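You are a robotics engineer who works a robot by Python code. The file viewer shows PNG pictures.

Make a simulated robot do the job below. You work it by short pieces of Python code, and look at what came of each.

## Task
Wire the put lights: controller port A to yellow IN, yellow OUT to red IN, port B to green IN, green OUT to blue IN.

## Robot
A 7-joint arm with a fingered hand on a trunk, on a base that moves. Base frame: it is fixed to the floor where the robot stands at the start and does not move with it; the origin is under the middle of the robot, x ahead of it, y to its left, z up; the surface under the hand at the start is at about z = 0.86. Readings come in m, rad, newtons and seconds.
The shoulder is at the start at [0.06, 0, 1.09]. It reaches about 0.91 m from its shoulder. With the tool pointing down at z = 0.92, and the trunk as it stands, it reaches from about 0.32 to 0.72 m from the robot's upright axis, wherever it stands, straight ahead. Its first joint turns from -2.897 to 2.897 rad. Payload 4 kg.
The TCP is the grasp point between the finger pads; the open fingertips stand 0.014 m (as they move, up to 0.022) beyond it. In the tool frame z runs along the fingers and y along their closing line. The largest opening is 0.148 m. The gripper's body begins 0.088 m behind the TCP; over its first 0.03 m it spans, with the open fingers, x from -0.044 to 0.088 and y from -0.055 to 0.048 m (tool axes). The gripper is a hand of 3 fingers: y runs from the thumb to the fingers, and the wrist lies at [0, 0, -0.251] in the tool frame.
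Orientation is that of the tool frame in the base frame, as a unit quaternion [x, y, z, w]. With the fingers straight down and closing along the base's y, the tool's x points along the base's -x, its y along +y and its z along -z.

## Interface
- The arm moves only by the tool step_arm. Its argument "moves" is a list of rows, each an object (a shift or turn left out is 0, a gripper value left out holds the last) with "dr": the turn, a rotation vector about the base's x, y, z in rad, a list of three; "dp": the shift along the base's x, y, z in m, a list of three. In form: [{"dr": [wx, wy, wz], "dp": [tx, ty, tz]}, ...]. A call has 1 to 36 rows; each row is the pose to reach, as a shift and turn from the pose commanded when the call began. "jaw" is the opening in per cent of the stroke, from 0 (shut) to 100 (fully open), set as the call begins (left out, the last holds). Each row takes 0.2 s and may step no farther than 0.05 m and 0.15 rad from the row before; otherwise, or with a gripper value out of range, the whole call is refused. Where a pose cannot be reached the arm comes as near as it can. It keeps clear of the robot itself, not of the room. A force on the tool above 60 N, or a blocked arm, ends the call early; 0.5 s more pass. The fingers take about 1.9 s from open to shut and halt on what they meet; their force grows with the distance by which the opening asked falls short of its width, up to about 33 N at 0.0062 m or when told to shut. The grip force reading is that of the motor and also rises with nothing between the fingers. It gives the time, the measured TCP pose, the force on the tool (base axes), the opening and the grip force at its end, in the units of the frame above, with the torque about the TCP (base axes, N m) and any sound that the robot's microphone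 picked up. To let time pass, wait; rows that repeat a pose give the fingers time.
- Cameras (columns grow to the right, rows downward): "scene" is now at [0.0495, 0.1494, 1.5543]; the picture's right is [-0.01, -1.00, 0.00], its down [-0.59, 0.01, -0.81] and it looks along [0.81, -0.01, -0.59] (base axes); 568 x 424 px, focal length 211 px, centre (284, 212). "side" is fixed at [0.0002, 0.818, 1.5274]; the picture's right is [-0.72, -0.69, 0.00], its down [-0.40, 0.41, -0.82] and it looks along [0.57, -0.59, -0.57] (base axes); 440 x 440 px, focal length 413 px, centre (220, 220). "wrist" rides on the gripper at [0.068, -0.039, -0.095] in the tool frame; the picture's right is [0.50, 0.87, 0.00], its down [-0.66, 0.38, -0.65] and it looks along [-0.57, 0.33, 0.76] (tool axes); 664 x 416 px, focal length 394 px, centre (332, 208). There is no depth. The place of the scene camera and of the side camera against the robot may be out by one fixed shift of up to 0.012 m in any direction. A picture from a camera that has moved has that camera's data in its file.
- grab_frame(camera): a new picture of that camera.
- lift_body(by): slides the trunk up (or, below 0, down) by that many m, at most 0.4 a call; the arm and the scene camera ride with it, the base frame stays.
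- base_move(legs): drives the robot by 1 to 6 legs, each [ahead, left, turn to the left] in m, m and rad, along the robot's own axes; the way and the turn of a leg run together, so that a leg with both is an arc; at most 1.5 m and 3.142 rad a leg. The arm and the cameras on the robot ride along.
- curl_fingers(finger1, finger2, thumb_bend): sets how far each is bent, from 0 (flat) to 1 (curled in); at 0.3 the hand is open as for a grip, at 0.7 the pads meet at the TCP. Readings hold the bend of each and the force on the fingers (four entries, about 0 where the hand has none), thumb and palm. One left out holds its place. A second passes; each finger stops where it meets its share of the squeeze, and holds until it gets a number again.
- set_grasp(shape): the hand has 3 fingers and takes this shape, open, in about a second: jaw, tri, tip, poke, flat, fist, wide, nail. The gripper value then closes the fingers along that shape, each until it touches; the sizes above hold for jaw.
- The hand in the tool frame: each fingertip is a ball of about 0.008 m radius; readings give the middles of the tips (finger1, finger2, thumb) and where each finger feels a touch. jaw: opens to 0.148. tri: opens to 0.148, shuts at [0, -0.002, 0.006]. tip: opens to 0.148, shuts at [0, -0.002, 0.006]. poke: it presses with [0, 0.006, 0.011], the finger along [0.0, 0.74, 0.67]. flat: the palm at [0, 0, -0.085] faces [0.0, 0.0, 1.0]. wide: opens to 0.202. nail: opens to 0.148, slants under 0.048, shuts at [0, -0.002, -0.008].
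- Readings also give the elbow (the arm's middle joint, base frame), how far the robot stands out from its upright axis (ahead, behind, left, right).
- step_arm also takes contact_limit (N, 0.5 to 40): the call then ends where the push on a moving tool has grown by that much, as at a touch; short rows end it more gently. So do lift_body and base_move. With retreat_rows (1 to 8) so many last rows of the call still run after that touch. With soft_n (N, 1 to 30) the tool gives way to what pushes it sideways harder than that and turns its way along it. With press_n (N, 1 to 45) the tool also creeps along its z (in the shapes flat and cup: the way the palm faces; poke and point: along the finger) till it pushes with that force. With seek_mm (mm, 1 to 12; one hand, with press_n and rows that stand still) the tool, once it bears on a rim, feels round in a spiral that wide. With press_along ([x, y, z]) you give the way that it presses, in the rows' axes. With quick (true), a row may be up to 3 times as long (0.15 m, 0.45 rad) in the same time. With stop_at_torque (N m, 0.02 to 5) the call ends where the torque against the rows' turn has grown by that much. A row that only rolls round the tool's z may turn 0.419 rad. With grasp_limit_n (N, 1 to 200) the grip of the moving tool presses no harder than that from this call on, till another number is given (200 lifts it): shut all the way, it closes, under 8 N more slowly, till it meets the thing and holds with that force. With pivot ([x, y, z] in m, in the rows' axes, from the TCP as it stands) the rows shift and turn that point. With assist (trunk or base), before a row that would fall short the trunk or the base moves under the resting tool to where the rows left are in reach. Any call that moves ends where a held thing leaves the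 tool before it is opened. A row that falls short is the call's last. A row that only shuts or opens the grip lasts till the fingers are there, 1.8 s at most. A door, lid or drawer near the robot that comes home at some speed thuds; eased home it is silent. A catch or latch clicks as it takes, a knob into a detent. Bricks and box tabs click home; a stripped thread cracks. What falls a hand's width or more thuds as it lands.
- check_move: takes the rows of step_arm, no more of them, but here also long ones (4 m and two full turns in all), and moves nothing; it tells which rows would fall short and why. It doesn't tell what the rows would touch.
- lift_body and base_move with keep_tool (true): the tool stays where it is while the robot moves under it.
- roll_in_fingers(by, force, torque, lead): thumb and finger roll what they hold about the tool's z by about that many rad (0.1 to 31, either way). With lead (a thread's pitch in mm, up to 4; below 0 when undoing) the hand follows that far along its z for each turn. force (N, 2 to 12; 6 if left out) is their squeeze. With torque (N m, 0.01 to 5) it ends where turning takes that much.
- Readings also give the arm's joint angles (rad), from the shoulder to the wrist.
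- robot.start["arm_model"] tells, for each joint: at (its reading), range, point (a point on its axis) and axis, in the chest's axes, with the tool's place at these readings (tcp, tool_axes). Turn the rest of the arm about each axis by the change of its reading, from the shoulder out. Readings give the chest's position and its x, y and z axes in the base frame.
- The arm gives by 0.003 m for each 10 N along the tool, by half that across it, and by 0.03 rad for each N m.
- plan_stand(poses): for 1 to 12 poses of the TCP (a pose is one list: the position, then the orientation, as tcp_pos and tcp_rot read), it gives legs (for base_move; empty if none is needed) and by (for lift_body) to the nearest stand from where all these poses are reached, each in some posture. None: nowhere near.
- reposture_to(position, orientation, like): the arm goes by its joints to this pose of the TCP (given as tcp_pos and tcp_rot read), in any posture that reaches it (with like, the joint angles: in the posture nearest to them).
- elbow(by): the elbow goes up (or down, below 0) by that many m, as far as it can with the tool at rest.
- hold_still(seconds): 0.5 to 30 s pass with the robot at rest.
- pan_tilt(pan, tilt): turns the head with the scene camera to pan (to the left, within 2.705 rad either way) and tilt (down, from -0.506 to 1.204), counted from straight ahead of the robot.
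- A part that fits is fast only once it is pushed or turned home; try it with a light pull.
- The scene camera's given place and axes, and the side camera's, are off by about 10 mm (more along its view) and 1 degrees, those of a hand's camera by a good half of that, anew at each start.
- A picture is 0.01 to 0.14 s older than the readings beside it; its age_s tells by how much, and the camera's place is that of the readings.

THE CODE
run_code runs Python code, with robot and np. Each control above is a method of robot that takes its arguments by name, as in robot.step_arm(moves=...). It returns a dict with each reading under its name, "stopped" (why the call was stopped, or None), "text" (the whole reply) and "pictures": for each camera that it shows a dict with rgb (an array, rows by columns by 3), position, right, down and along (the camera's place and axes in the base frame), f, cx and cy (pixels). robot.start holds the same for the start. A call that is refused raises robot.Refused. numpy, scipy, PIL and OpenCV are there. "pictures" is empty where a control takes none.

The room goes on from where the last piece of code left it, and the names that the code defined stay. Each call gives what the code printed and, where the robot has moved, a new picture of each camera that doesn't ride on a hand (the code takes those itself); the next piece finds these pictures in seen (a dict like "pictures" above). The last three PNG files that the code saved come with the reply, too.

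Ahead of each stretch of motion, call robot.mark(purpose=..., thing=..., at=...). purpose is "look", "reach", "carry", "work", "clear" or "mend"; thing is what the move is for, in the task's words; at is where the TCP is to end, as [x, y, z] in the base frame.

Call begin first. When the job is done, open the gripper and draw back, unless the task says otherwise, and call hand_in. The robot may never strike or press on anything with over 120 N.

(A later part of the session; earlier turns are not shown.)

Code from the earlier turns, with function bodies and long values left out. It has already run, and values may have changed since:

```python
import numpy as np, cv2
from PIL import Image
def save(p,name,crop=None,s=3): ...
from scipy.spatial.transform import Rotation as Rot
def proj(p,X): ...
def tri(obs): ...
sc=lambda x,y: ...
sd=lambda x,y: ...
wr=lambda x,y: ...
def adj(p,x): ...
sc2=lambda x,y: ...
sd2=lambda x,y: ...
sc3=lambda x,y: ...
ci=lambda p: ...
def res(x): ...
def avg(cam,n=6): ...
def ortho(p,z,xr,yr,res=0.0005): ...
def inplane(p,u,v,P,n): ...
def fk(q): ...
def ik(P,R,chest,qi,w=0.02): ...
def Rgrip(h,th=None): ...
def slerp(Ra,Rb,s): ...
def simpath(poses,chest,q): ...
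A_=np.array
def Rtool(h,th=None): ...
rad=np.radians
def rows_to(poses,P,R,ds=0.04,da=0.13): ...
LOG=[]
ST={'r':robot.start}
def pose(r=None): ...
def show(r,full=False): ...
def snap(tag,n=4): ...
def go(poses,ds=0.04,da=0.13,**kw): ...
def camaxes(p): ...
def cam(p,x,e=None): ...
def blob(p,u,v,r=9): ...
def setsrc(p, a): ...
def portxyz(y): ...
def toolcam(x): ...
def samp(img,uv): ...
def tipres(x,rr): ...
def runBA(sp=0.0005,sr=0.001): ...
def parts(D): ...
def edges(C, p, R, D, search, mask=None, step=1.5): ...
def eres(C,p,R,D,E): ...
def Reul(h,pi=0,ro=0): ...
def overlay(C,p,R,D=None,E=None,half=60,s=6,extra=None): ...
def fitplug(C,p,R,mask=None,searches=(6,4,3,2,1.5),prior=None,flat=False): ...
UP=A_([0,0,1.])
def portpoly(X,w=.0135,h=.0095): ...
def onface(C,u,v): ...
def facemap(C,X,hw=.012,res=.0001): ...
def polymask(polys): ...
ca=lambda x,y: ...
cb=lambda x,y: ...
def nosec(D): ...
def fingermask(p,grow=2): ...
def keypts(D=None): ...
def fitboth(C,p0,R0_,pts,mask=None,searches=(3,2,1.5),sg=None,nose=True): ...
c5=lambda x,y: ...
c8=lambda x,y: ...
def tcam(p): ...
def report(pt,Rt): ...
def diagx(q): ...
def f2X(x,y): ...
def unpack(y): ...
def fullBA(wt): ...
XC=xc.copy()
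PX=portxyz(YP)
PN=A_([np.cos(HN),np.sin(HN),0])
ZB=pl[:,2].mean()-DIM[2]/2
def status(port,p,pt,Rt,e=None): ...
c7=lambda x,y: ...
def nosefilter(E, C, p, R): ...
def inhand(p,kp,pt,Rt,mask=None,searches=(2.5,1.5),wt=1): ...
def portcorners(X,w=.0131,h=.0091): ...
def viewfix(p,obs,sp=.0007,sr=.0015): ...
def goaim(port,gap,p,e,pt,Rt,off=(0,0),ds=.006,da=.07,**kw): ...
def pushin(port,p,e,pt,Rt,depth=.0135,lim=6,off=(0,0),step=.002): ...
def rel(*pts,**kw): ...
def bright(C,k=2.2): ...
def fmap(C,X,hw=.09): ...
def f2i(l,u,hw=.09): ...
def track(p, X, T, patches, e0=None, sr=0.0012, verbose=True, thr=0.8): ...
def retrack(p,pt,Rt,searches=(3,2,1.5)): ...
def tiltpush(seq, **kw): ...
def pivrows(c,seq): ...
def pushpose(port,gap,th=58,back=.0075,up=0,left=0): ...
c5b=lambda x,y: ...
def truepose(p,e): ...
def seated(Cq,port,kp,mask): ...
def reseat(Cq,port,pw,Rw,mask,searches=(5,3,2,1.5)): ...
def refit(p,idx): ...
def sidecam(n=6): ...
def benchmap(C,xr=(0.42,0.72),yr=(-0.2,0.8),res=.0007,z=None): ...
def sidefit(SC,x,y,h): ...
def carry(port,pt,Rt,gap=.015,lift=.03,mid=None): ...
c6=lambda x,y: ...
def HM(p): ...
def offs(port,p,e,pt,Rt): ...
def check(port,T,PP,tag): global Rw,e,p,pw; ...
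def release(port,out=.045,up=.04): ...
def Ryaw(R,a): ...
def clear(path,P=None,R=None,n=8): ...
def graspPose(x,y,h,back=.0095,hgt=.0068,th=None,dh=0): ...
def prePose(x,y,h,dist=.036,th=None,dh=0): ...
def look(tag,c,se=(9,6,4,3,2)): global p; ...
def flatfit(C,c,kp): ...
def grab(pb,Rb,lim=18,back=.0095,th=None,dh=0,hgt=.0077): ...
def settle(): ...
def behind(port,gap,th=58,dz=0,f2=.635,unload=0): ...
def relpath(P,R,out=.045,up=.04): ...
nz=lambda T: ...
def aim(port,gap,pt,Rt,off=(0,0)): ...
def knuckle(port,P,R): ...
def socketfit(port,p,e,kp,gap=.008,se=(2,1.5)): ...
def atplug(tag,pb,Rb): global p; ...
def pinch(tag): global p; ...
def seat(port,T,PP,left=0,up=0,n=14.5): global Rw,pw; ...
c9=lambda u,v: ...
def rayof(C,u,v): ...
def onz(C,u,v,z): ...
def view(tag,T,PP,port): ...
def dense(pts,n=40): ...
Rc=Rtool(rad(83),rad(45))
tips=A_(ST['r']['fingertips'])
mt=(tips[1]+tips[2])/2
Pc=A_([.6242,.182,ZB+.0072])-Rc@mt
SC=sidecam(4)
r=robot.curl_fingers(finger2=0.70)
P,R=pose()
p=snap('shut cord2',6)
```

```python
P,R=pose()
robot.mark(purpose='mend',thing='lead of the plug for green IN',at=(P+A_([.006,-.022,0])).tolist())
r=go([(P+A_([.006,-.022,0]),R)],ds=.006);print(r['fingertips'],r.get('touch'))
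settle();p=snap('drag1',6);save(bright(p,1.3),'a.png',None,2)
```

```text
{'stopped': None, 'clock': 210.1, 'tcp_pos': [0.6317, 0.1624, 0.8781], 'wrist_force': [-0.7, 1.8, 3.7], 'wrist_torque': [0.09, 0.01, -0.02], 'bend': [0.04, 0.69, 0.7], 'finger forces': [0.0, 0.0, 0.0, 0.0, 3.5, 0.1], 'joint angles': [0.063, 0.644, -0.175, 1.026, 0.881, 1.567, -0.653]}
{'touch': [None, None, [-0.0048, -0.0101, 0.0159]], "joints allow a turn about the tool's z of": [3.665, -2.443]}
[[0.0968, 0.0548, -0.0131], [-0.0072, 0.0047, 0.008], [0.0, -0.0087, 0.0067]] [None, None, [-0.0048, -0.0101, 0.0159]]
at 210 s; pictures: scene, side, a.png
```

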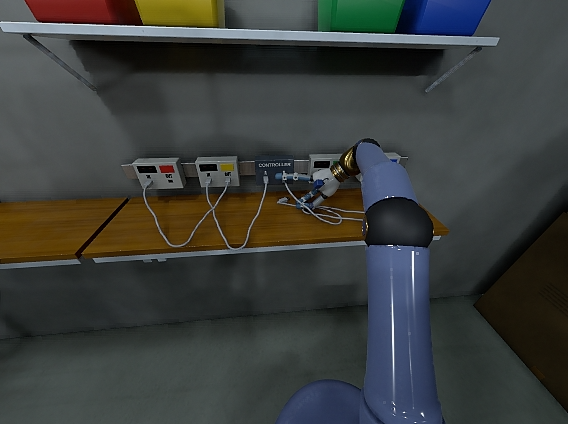

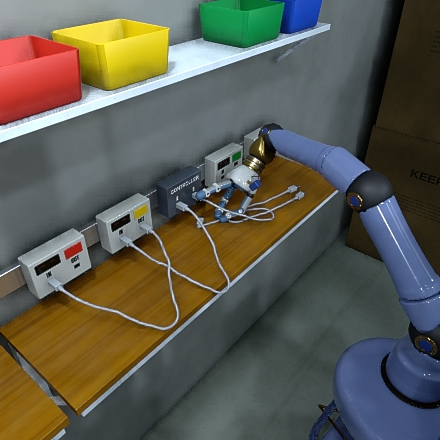

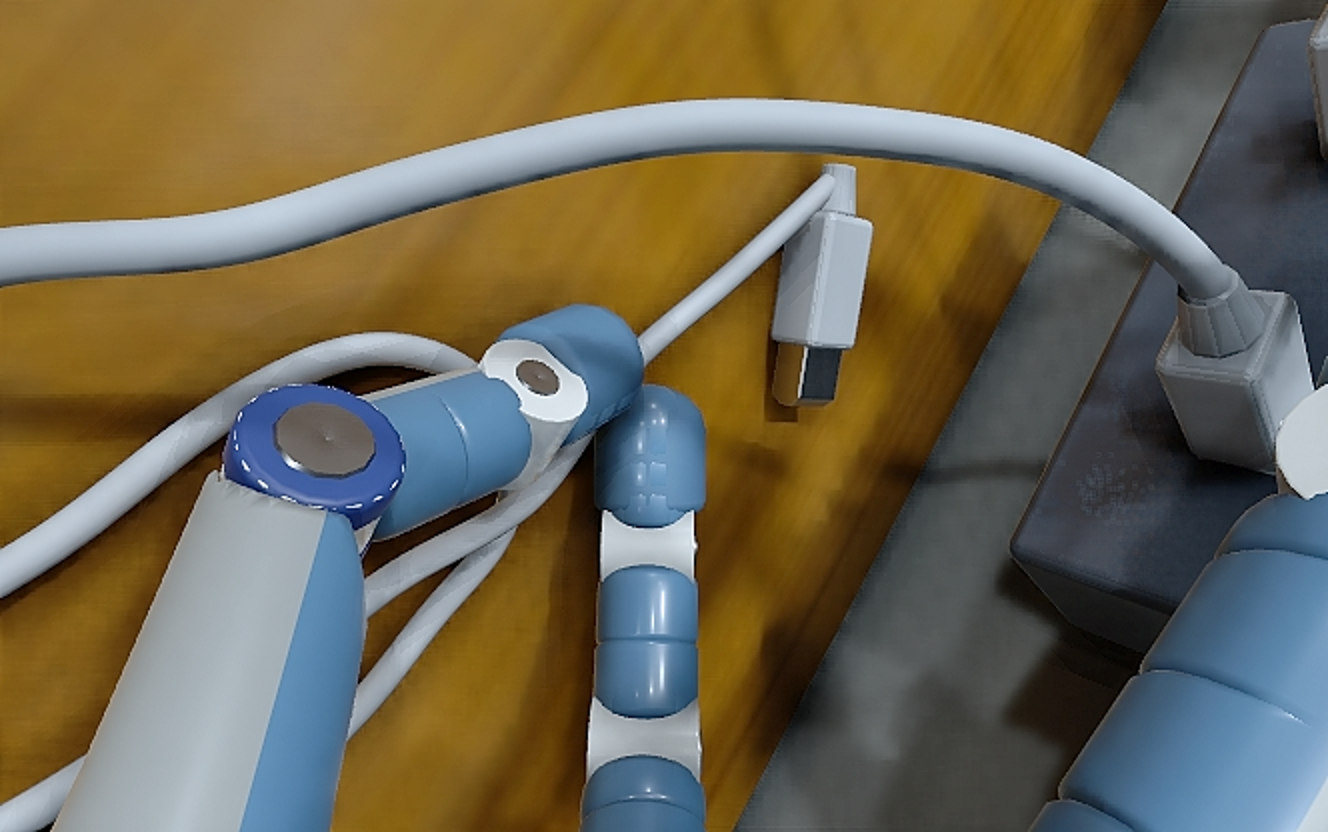

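```python
C=cam(p,XC);P,R=pose();tp=A_(ST['r']['fingertips']);pm=P+R@(tp[1]+tp[2])/2
b_=onz(C,838/2,176/2,ZB+.006);n_=onz(C,812/2,400/2,ZB+.006);print('boot',b_,'nose',n_,np.degrees(np.arctan2(*(n_-b_)[[1,0]])),'pinch',pm,np.linalg.norm((b_-pm)[:2]))
l=[l for l in LOG if l['tag']=='shut cord2'][0];C0=cam(l,XC);pm0=l['P']+l['R']@(l['tips'][1]+l['tips'][2])/2
b0=onz(C0,*c6(955,160),ZB+.006);print(b0,pm0,np.linalg.norm((b0-pm0)[:2]))
save(bright(p,1.5),'b.png',(235,120,395,300),6)
SC=sidecam(4);Image.fromarray(SC['rgb']).crop((160,130,320,250)).resize((1280,960),Image.BICUBIC).save('c.png')
```

```text
boot [0.6455 0.2321 0.8682] nose [0.6758 0.1943 0.8682] -51.3178941238234 pinch [0.632  0.1646 0.87  ] 0.0687693399246734
[0.6365 0.2496 0.8682] [0.6245 0.1871 0.8695] 0.06362455235051168
at 210 s; pictures: b.png, c.png
```

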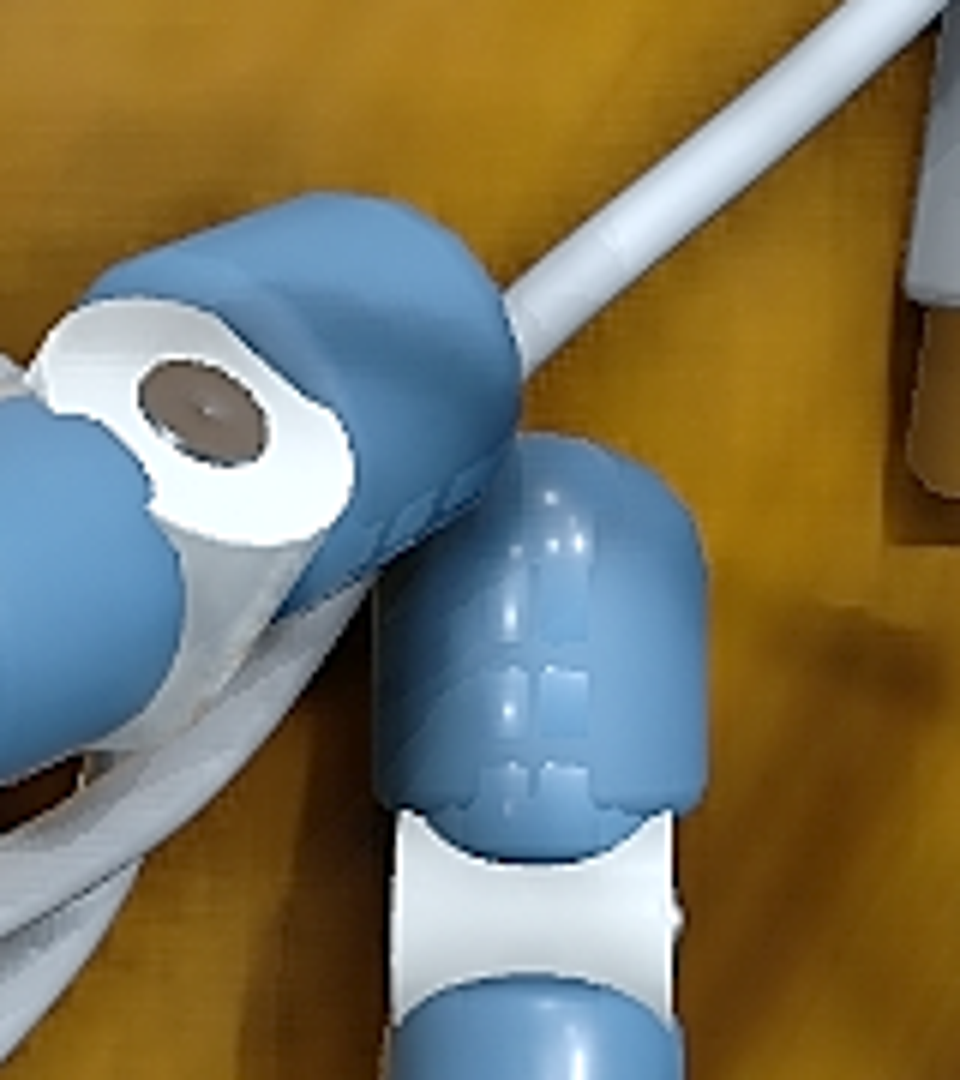

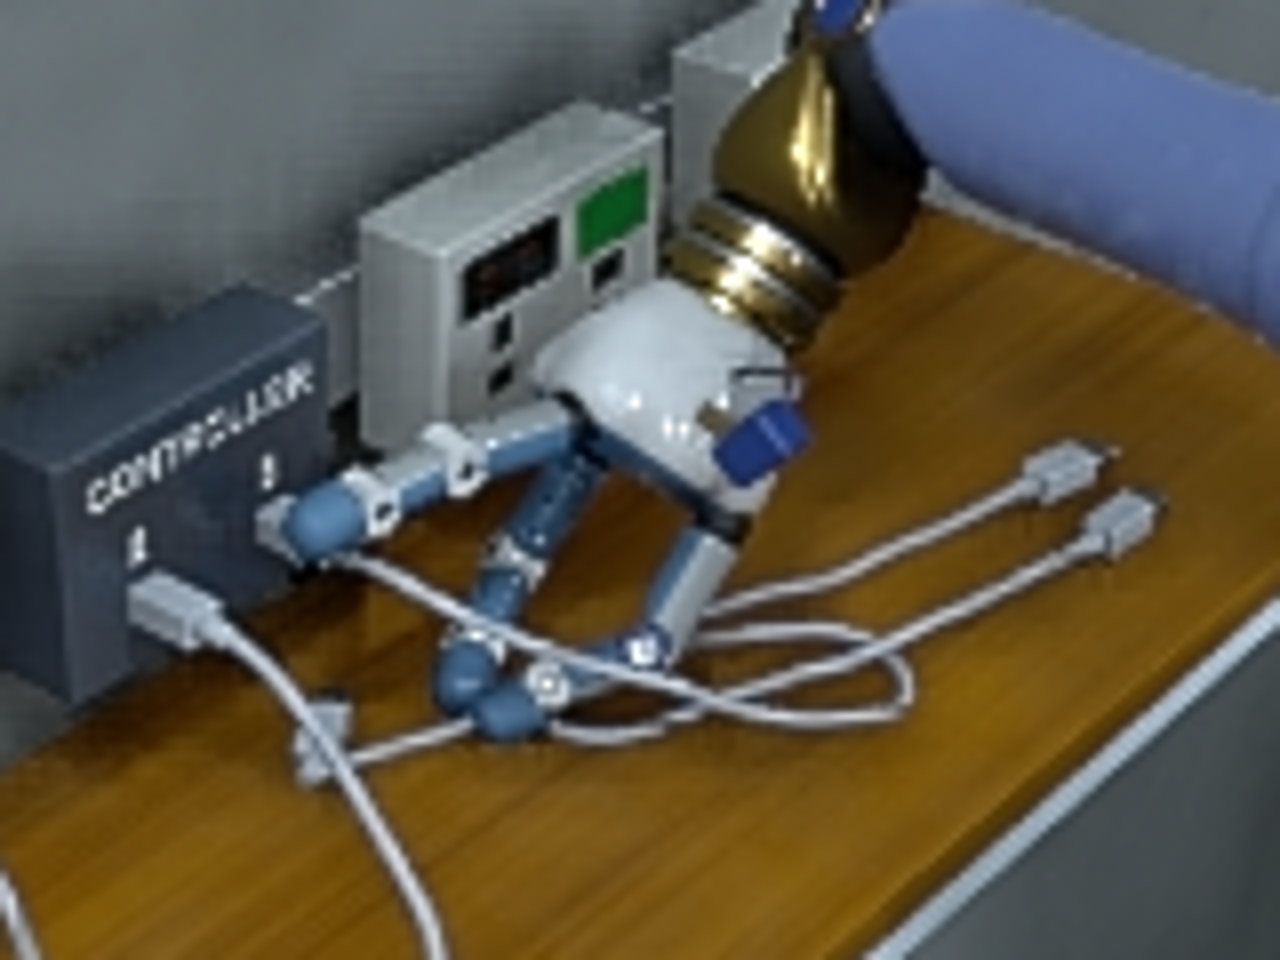

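```python
P,R=pose();tp=A_(ST['r']['fingertips']);mt=(tp[1]+tp[2])/2;z0=P[2]-.0018
def cordpose(x,y,h,dz=0):
    Rr=Rtool(rad(h),rad(45));Pp=A_([x,y,0])-Rr@mt;Pp[2]=z0+dz;return Pp,Rr
path=[cordpose(.644,.15,82),cordpose(.648,.125,80),cordpose(.648,.10,78)]
clear(path,P,R)
for Pp,Rr in path: X=Pp+Rr@tp[0];print('finger1 tip to face',round((PX['A']-X)@PN*1e3-11),X)
robot.mark(purpose='mend',thing='lead of the plug for green IN',at=path[-1][0].tolist())
r=go(path,ds=.008,contact_limit=12);print(r['fingertips'],r.get('touch'))
settle();p=snap('drag2',6);save(bright(p,1.3),'a.png',None,2)
SC=sidecam(4);Image.fromarray(SC['rgb']).crop((160,130,320,250)).resize((1280,960),Image.BICUBIC).save('c.png')
```

```text
clearance mm {'cam': 100, 'body': 8, 'flange': 31, 'wrist': 49, 'k_th': 83, 'k_f1': 23, 'k_f2': 19, 'k2_f1': 25, 'k2_th': 72, 'k2_f2': 36}
finger1 tip to face 17 [0.6523 0.2166 0.9642]
finger1 tip to face 12 [0.6587 0.1913 0.9642]
finger1 tip to face 12 [0.661  0.1658 0.9642]
{'stopped': 'stopped in row 1: the held thing left the tool; the commanded pose is now the measured one', 'clock': 210.9, 'tcp_pos': [0.6315, 0.162, 0.8763], 'wrist_force': [-0.4, -0.5, 1.9], 'wrist_torque': [0.01, 0.02, 0.0], 'bend': [0.04, 0.68, 0.7], 'finger forces': [0.0, 0.0, 0.0, 0.0, 1.7, 0.0], 'joint angles': [0.063, 0.646, -0.175, 1.026, 0.88, 1.567, -0.654]}
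{'touch': [None, None, [-0.0049, -0.0071, 0.016]], "joints allow a turn about the tool's z of": [3.665, -2.443], 'stopped in row 1': 'the held thing left the tool; the commanded pose is now the measured one'}
[[0.0968, 0.0548, -0.0131], [-0.0086, 0.007, 0.0067], [0.0, -0.0047, 0.0068]] [None, None, [-0.0049, -0.0071, 0.016]]
at 211 s; pictures: scene, side, a.png, c.png
```

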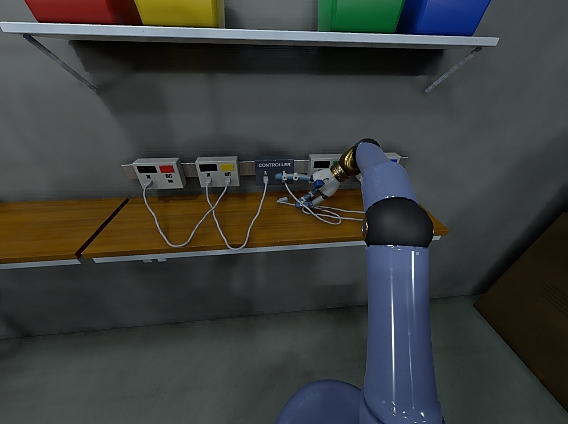

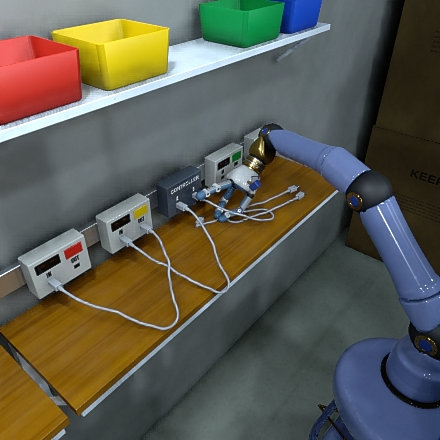

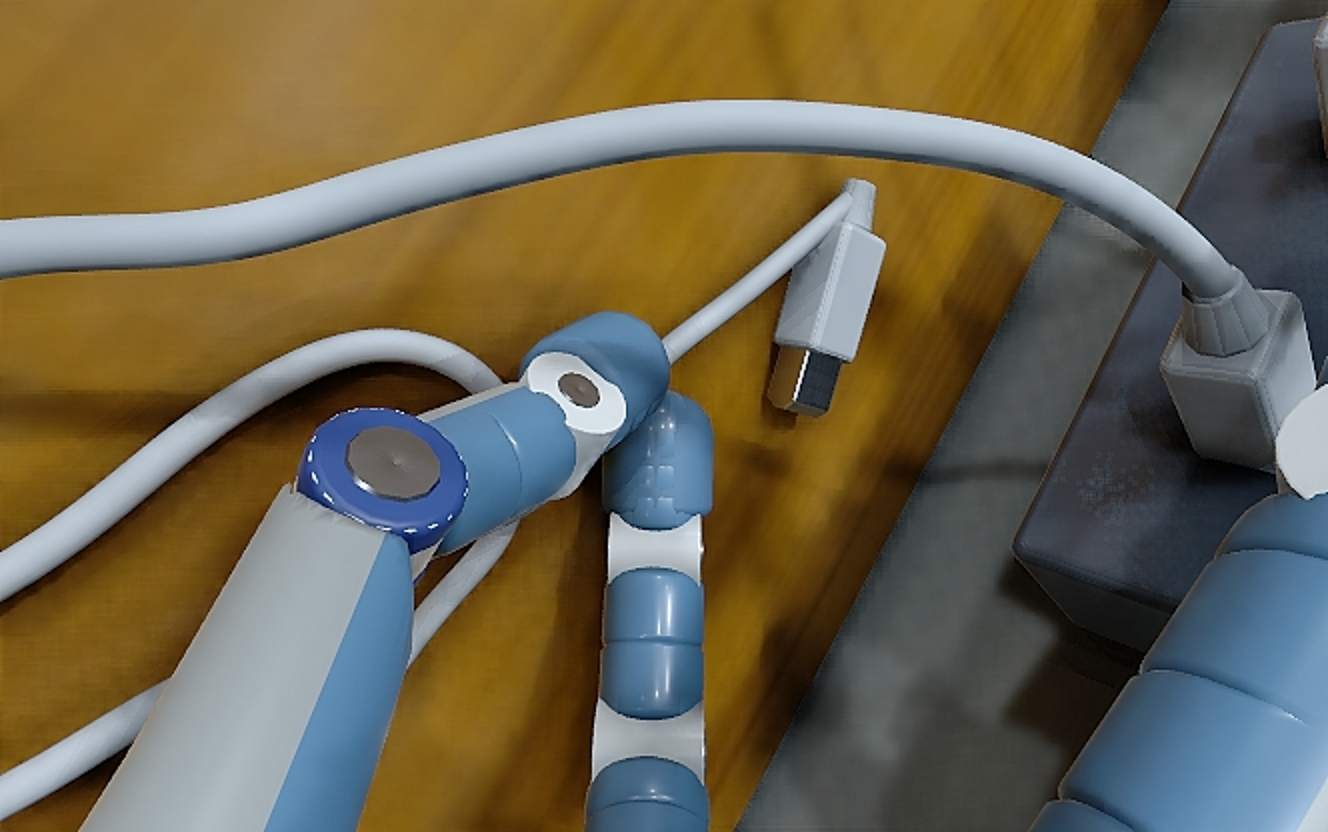

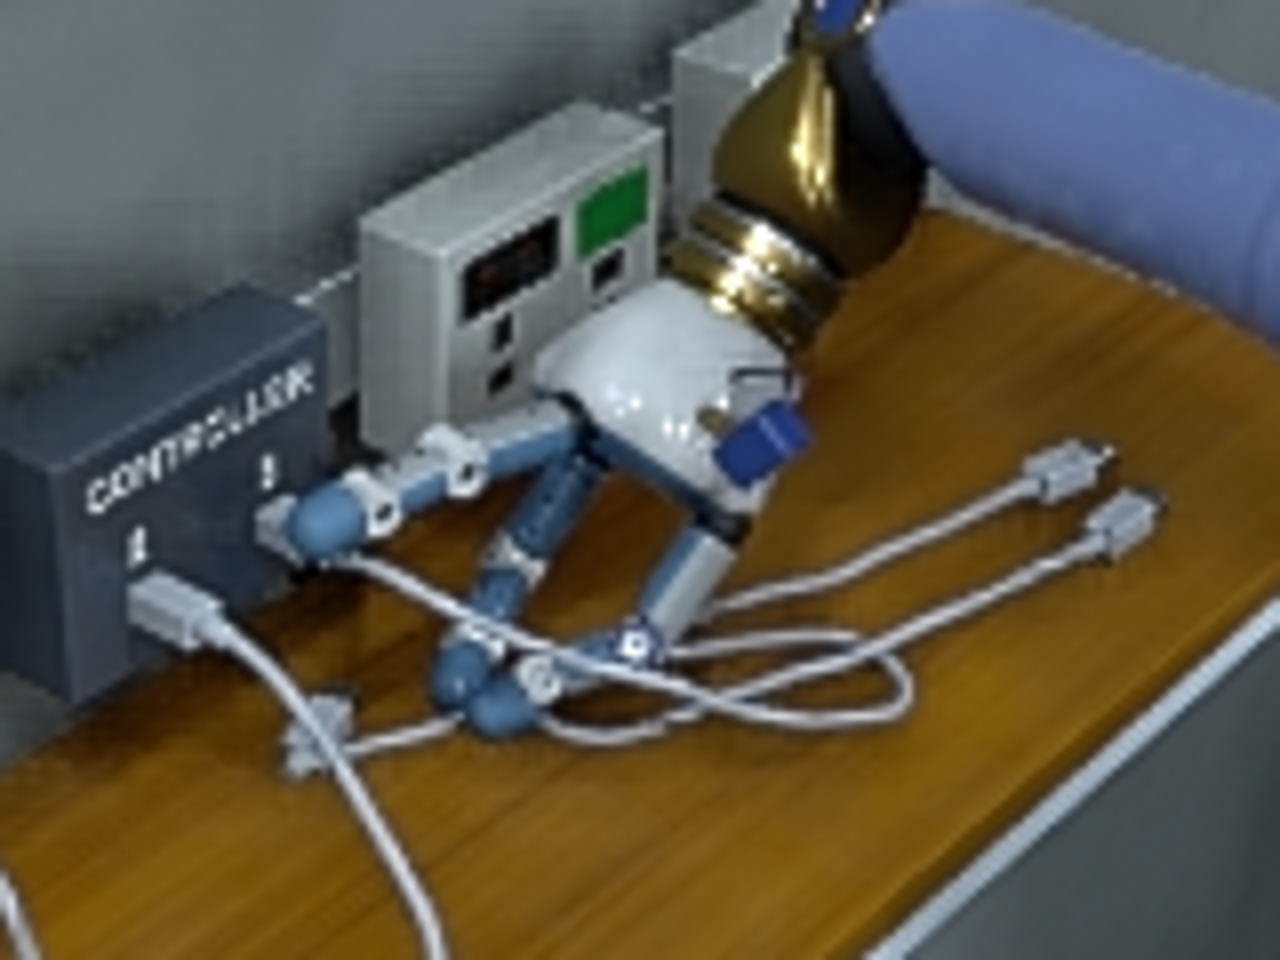

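```python
P,R=pose();tp=A_(ST['r']['fingertips']);mt=(tp[1]+tp[2])/2;z0=P[2]-.001;print(P+R@mt)
path=[cordpose(.645,.15,82),cordpose(.650,.125,80),cordpose(.650,.10,78)]
clear(path,P,R)
r=go(path,ds=.008);print(r['fingertips'],r.get('touch'))
settle();p=snap('drag3',6);save(bright(p,1.3),'a.png',None,2)
SC=sidecam(4);Image.fromarray(SC['rgb']).crop((160,130,320,250)).resize((1280,960),Image.BICUBIC).save('c.png')
```

```text
[0.6349 0.1641 0.8693]
clearance mm {'cam': 101, 'body': 10, 'flange': 33, 'wrist': 51, 'k_th': 85, 'k_f1': 24, 'k_f2': 20, 'k2_f1': 26, 'k2_th': 74, 'k2_f2': 37}
{'stopped': None, 'clock': 213.7, 'tcp_pos': [0.6466, 0.1005, 0.8764], 'wrist_force': [0.4, 1.5, 2.0], 'wrist_torque': [0.06, 0.04, 0.01], 'bend': [0.04, 0.69, 0.71], 'finger forces': [0.0, 0.1, 0.0, 0.0, 2.0, 0.1], 'joint angles': [0.175, 0.702, -0.185, 0.935, 0.901, 1.611, -0.644]}
{'touch': [None, None, [-0.0051, -0.0086, 0.0146]], "joints allow a turn about the tool's z of": [3.665, -2.443]}
[[0.0968, 0.0548, -0.0131], [-0.0077, 0.006, 0.0078], [-0.0002, -0.0069, 0.0056]] [None, None, [-0.0051, -0.0086, 0.0146]]
at 214 s; pictures: scene, side, a.png, c.png
```

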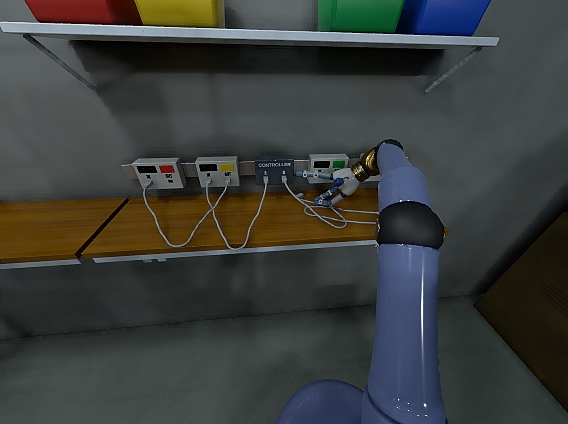

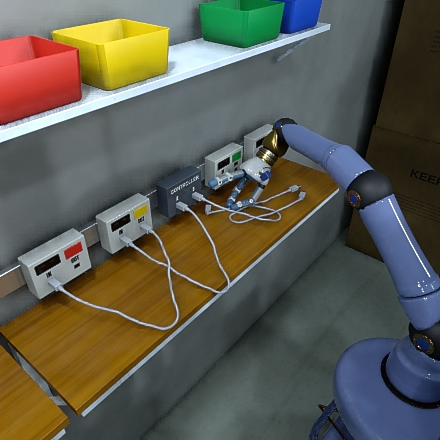

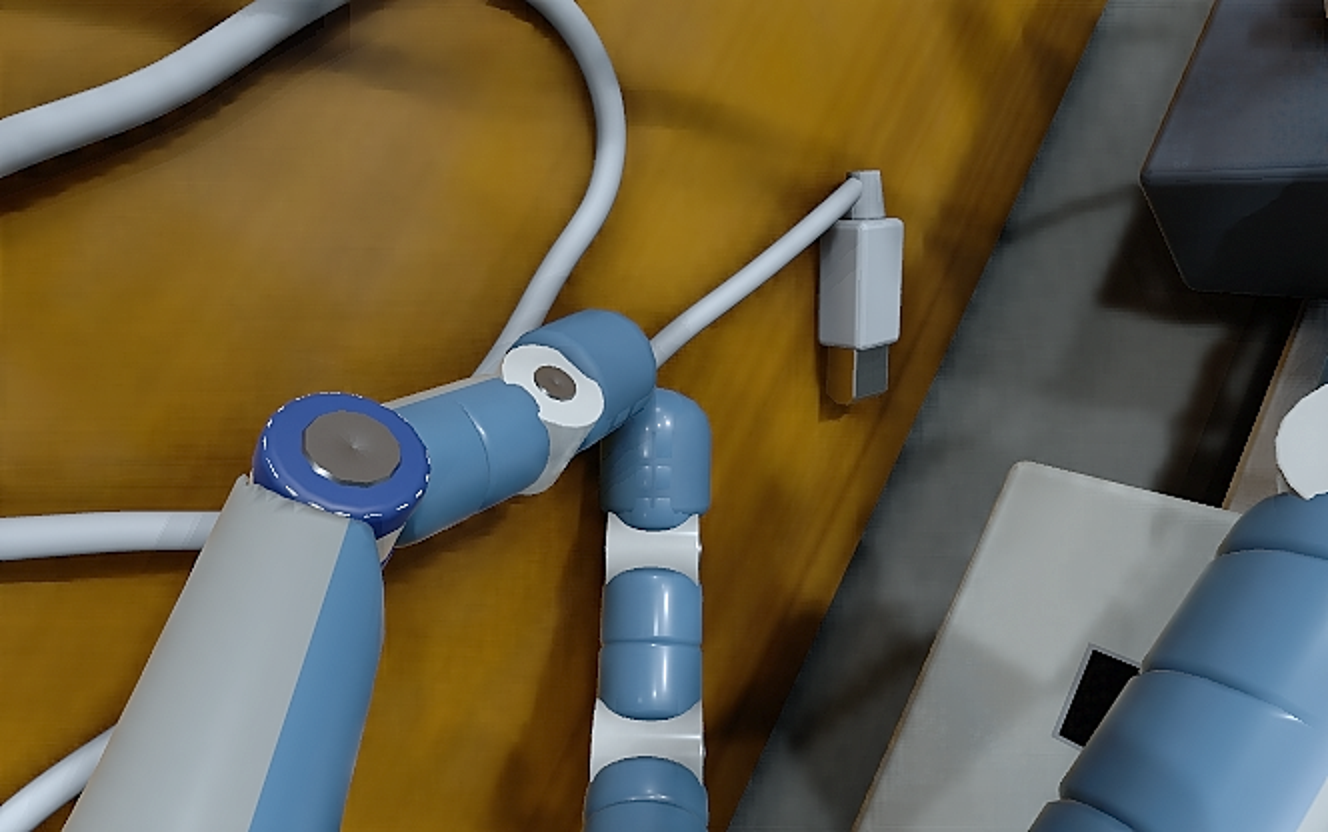

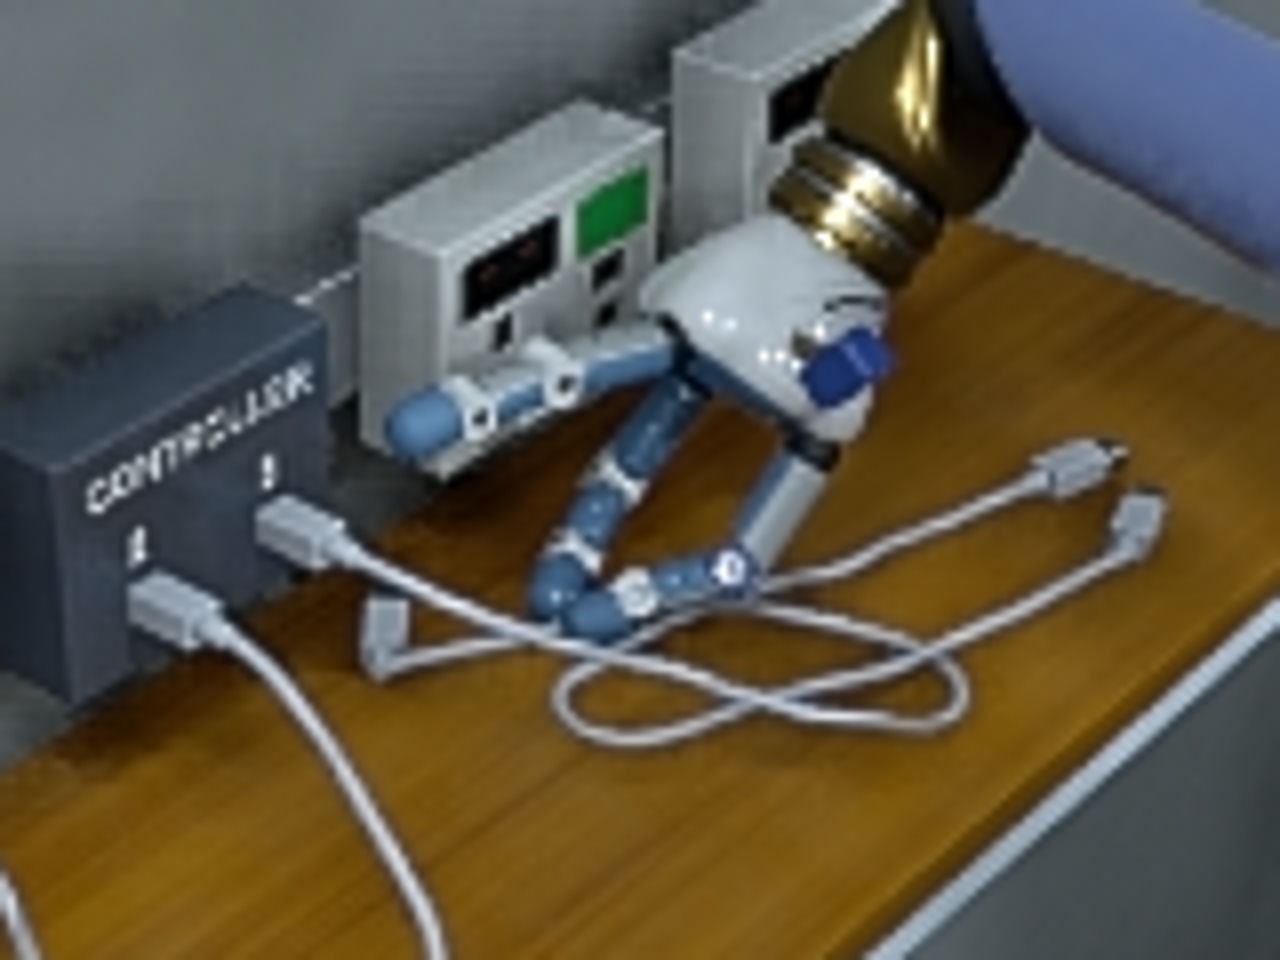

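```python
P,R=pose();tp=A_(ST['r']['fingertips']);mt=(tp[1]+tp[2])/2;print(P+R@mt,z0)
path=[cordpose(.648,.06,80),cordpose(.643,.03,82),cordpose(.636,.008,84)]
clear(path,P,R)
robot.mark(purpose='mend',thing='lead of the plug for green IN',at=path[-1][0].tolist())
r=go(path,ds=.011);print(r['fingertips'],r.get('touch'))
settle();p=snap('drag4',6);save(bright(p,1.3),'a.png',None,2)
SC=sidecam(4);Image.fromarray(SC['rgb']).crop((160,130,320,250)).resize((1280,960),Image.BICUBIC).save('c.png')
```

```text
[0.6486 0.1023 0.8691] 0.8753
clearance mm {'cam': 103, 'body': 14, 'flange': 40, 'wrist': 56, 'k_th': 87, 'k_f1': 25, 'k_f2': 20, 'k2_f1': 26, 'k2_th': 75, 'k2_f2': 37}
{'stopped': None, 'clock': 216.2, 'tcp_pos': [0.6307, 0.004, 0.876], 'wrist_force': [0.2, 2.3, 5.6], 'wrist_torque': [0.1, 0.02, -0.02], 'bend': [0.04, 0.69, 0.72], 'finger forces': [0.1, 1.0, 0.0, 0.1, 4.2, 0.1], 'joint angles': [0.375, 0.911, -0.15, 0.55, 0.899, 1.899, -0.686]}
{'touch': [None, [-0.0083, 0.0011, 0.015], [-0.0054, -0.0067, 0.0152]], "joints allow a turn about the tool's z of": [3.665, -2.269]}
[[0.0968, 0.0548, -0.0131], [-0.0071, 0.0049, 0.0055], [0.0001, -0.0057, 0.0053]] [None, [-0.0083, 0.0011, 0.015], [-0.0054, -0.0067, 0.0152]]
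at 216 s; pictures: scene, side, a.png, c.png
```

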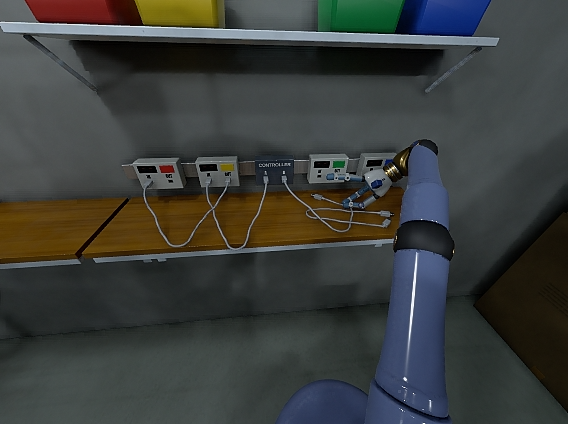

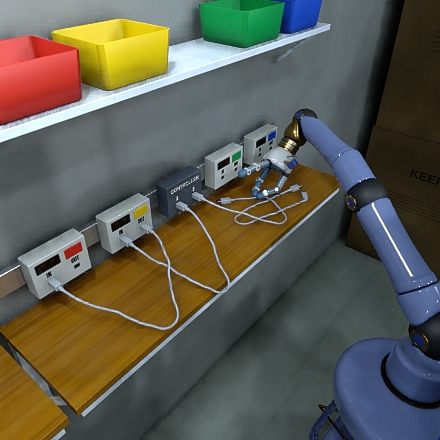

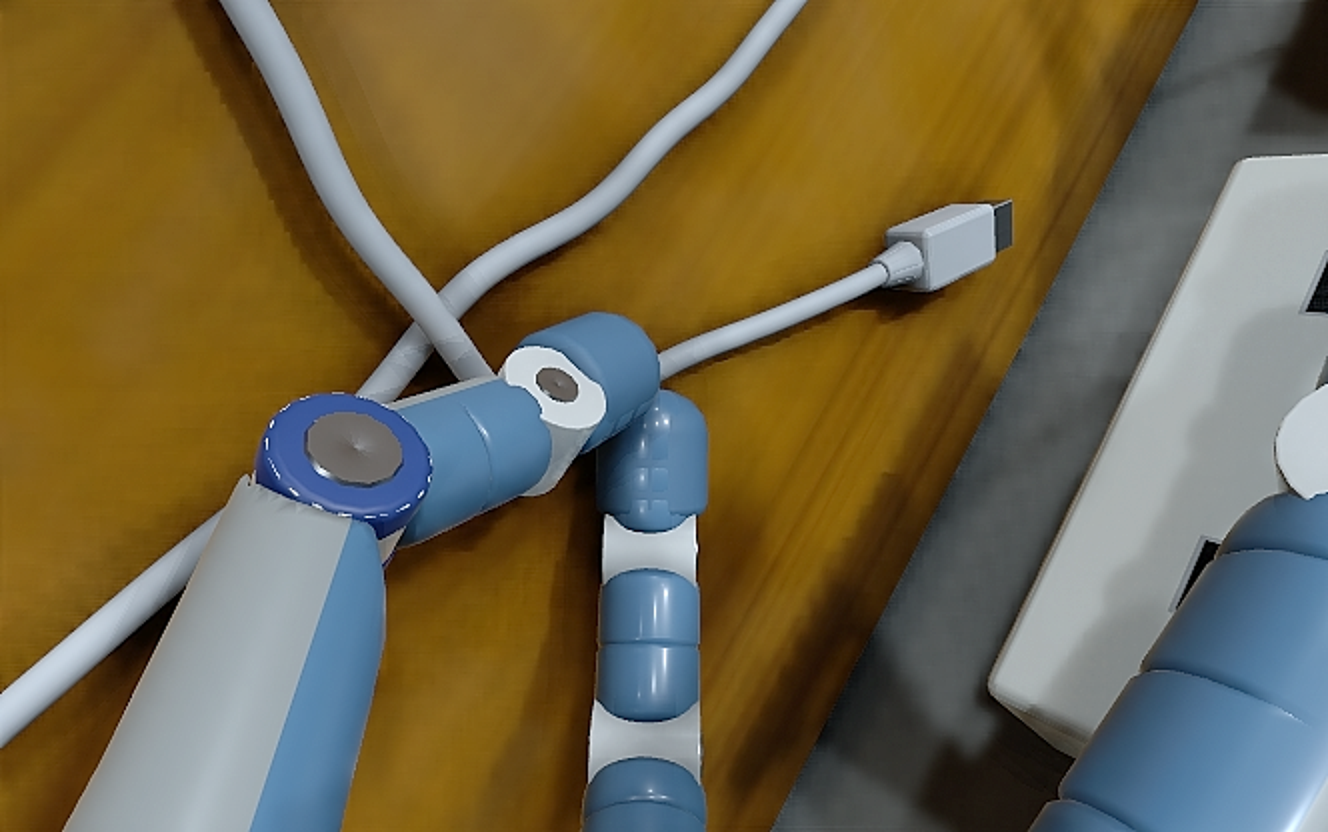

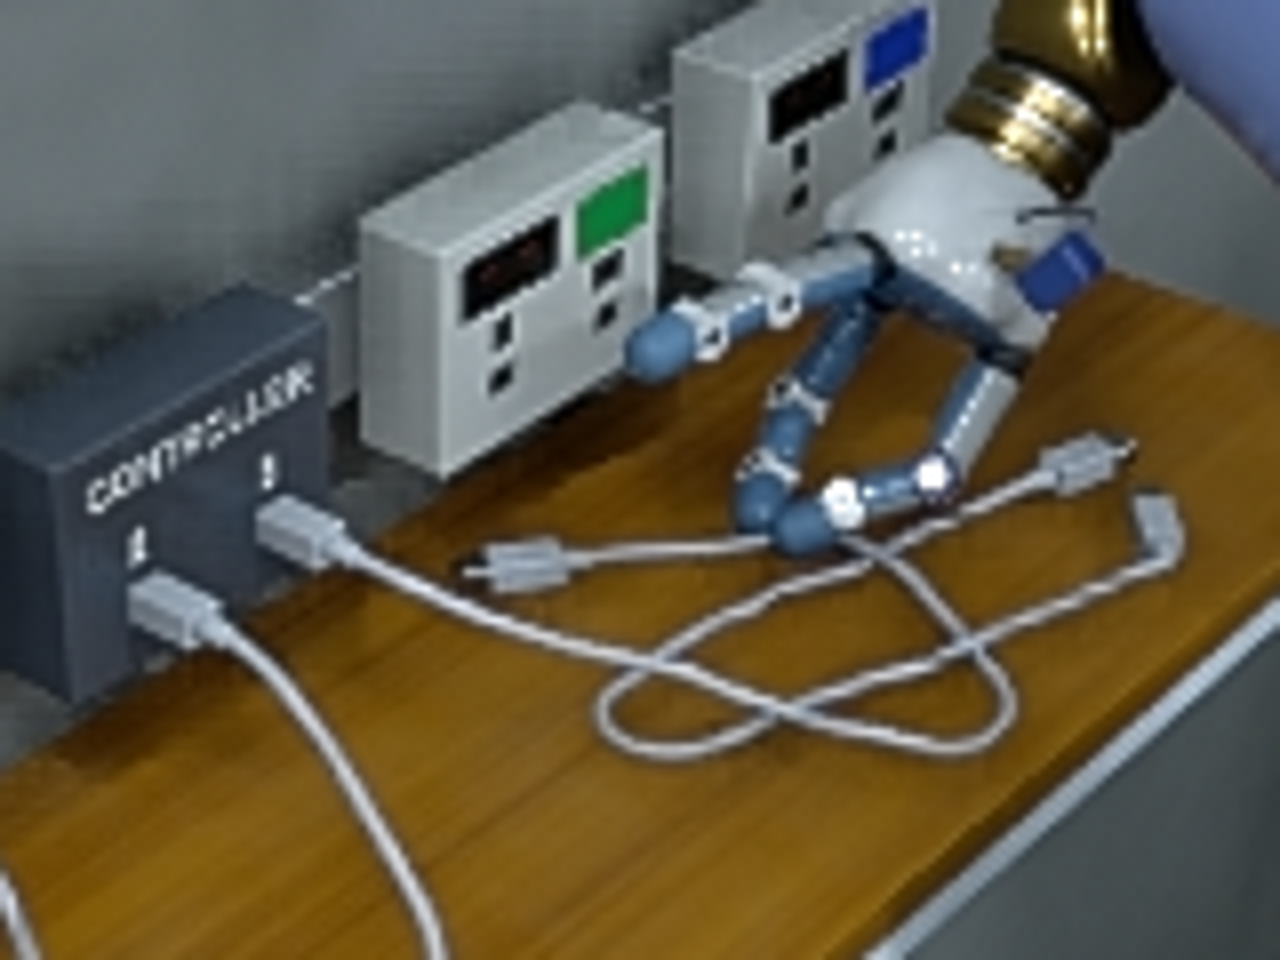

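```python
C=cam(p,XC);save(bright(p,1.4),'a.png',(425,80,525,165),10)
kp={k:(u/2,v/2) for k,(u,v) in dict(rtl=(921,231),rtr=(928,292),ftl=(991,206),ftr=(997,258),rbl=(887,231),ntl=(1012,201),ntr=(1012,247),boot=(882,272)).items()}
pb,Rb=flatfit(C,(.675,.085,rad(65)),kp)
a=fitplug(C,pb,Rb,fingermask(p),(3,2),flat=True);print(a[0],np.degrees(Rot.from_matrix(a[1]).as_euler('ZYX')),a[3])
Image.fromarray(overlay(bright(C,1.4),a[0],a[1],E=a[2],half=50,s=8)).save('b.png')
a2=sidefit(SC,pb[0],pb[1],np.arctan2(Rb[1,0],Rb[0,0]));print('side',a2[0],np.degrees(Rot.from_matrix(a2[1]).as_euler('ZYX')))
h=np.arctan2(Rb[1,0],Rb[0,0])
for dh in(0,-10):
    clear([graspPose(pb[0],pb[1],h,dh=rad(dh))])
Image.fromarray(benchmap(SC,(0.44,0.74),(-0.2,0.3),res=.0004)).save('c.png')
```

```text
[0.6801 0.0888 0.8683] 57.61379019786272 [ 2.9  0.3  1.  -0.6  0.6 -0.2 -1.8  1.7 -0.9 -0.1 -0.4 -0.2 -0.1 -1.2 -1.5  0.2 -0.1]
[0.6803 0.0891 0.8683] [57.4562  0.0874 -0.0124] 0.17904647661075335
side [0.678  0.0895 0.8683] [71.5583  0.0059  0.0015]
clearance mm {'cam': 92, 'body': 22, 'flange': 66, 'wrist': 97, 'k_th': 72, 'k_f1': 5, 'k_f2': 25, 'k2_f1': -1, 'k2_th': 54, 'k2_f2': 29}
clearance mm {'cam': 92, 'body': 34, 'flange': 80, 'wrist': 124, 'k_th': 73, 'k_f1': 6, 'k_f2': 28, 'k2_f1': -2, 'k2_th': 54, 'k2_f2': 34}
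at 216 s; pictures: a.png, b.png, c.png
```

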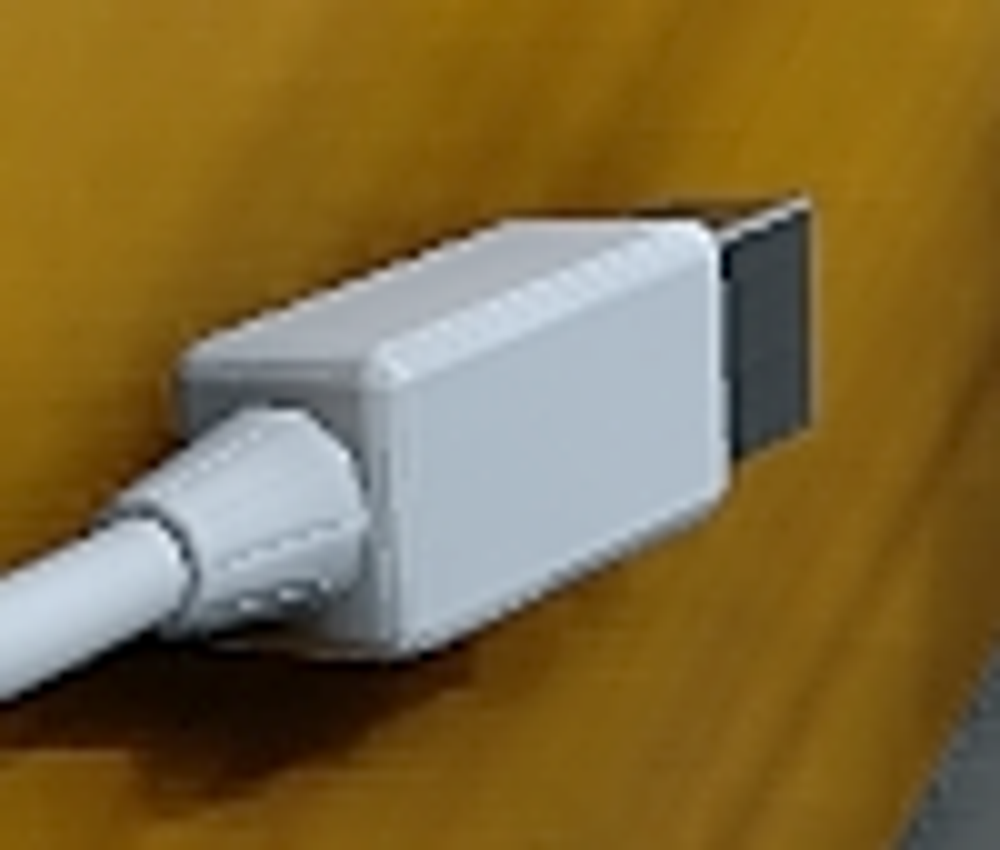

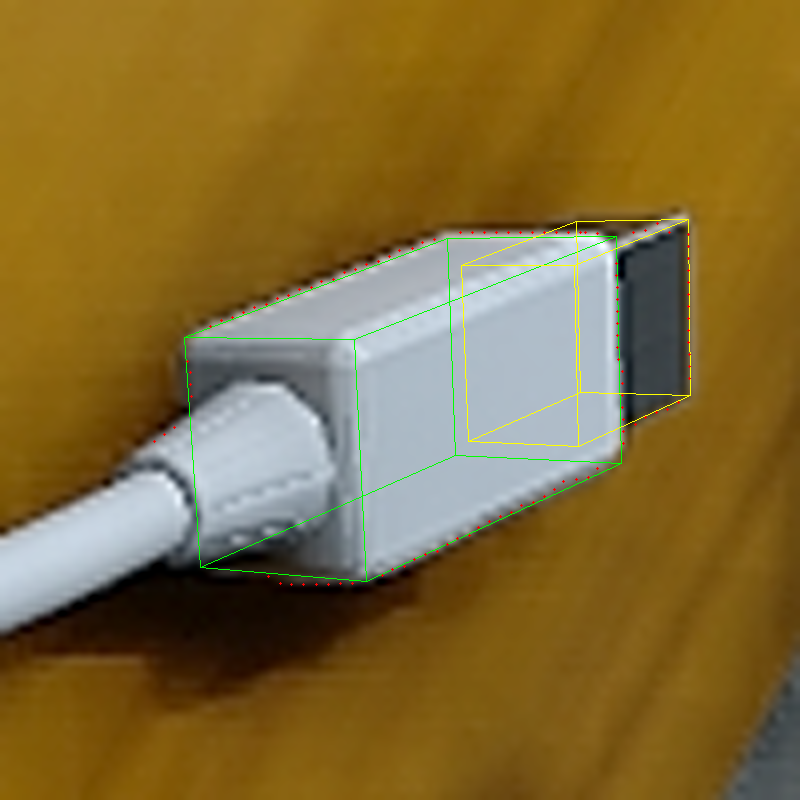

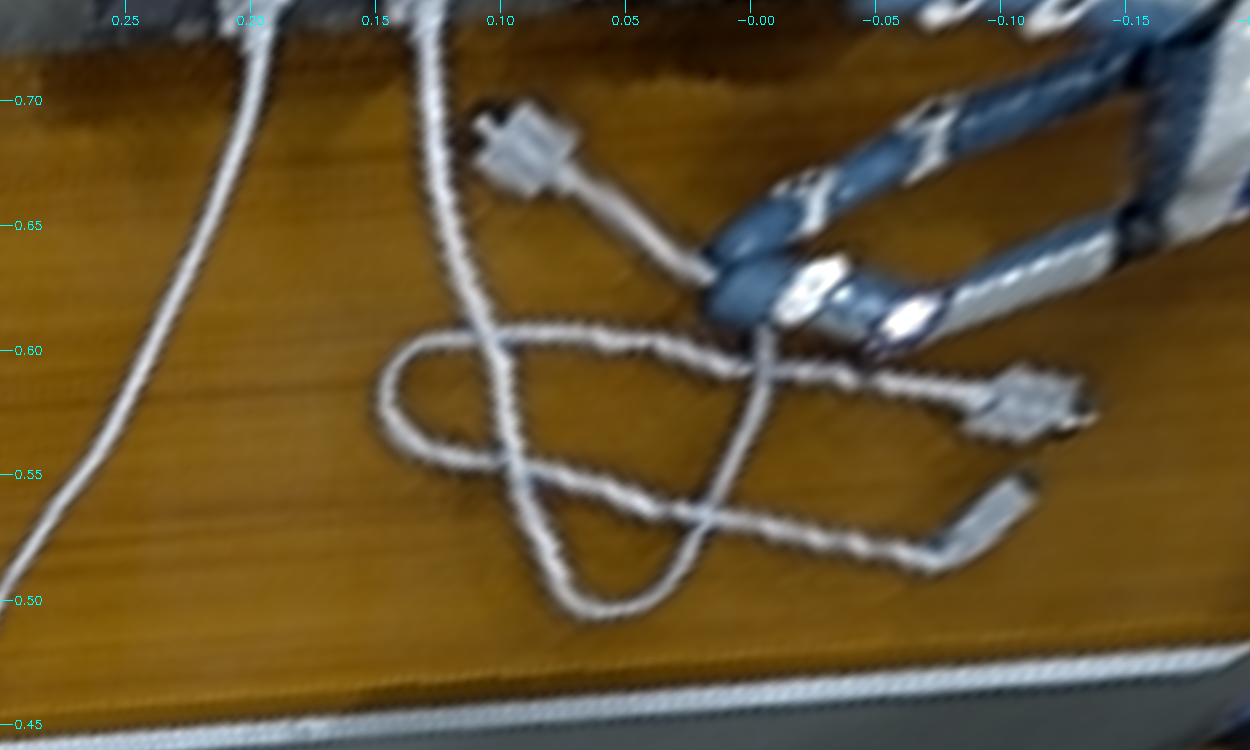

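```python
P,R=pose();z0=.8757
path=[cordpose(.627,-.022,84)]
robot.mark(purpose='mend',thing='lead of the plug for green IN',at=path[-1][0].tolist())
r=go(path,ds=.011);print(r['fingertips'],r.get('touch'))
P,R=pose();R2=Rtool(rad(80),rad(54));P2=P+A_([.004,.012,.03])
robot.mark(purpose='reach',thing='plug for green IN',at=graspPose(.667,.063,rad(62))[0].tolist())
r=go([(P+UP*.006,R),(P2,R2)],ds=.005,jaw=16.5,grasp_limit_n=200);print(r['fingertips'],r.get('touch'))
settle();p=snap('hover c3a',6);save(bright(p,1.3),'a.png',None,2)
SC=sidecam(4);Image.fromarray(benchmap(SC,(0.44,0.74),(-0.2,0.3),res=.0004)).save('c.png')
```

```text
{'stopped': None, 'clock': 217.6, 'tcp_pos': [0.6275, -0.0237, 0.8755], 'wrist_force': [1.7, 1.4, 3.4], 'wrist_torque': [0.06, -0.03, 0.0], 'bend': [0.04, 0.69, 0.71], 'finger forces': [0.1, 0.7, 0.1, 0.0, 2.5, 0.0], 'joint angles': [0.435, 0.984, -0.136, 0.403, 0.909, 1.965, -0.667]}
{'touch': [None, [-0.008, 0.0004, 0.0148], [-0.0049, -0.007, 0.0147]], "joints allow a turn about the tool's z of": [3.665, -2.269]}
[[0.0968, 0.0548, -0.0131], [-0.0075, 0.0047, 0.0052], [-0.0001, -0.0067, 0.0061]] [None, [-0.008, 0.0004, 0.0148], [-0.0049, -0.007, 0.0147]]
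{'stopped': None, 'clock': 219.7, 'tcp_pos': [0.6328, -0.0118, 0.904], 'wrist_force': [-0.2, -0.1, 0.4], 'wrist_torque': [-0.03, -0.03, -0.05], 'bend': [0.65, 0.7, 0.65], 'finger forces': [0.0, 0.0, 0.0, 0.0, 0.1, 0.1], 'joint angles': [0.471, 0.949, -0.065, 0.475, 1.004, 1.929, -0.599]}
{"joints allow a turn about the tool's z of": [3.665, -2.443]}
[[0.0151, 0.0086, 0.003], [-0.0094, 0.0043, 0.0019], [-0.0001, -0.012, 0.0027]] None
at 220 s; pictures: scene, side, a.png, c.png
```

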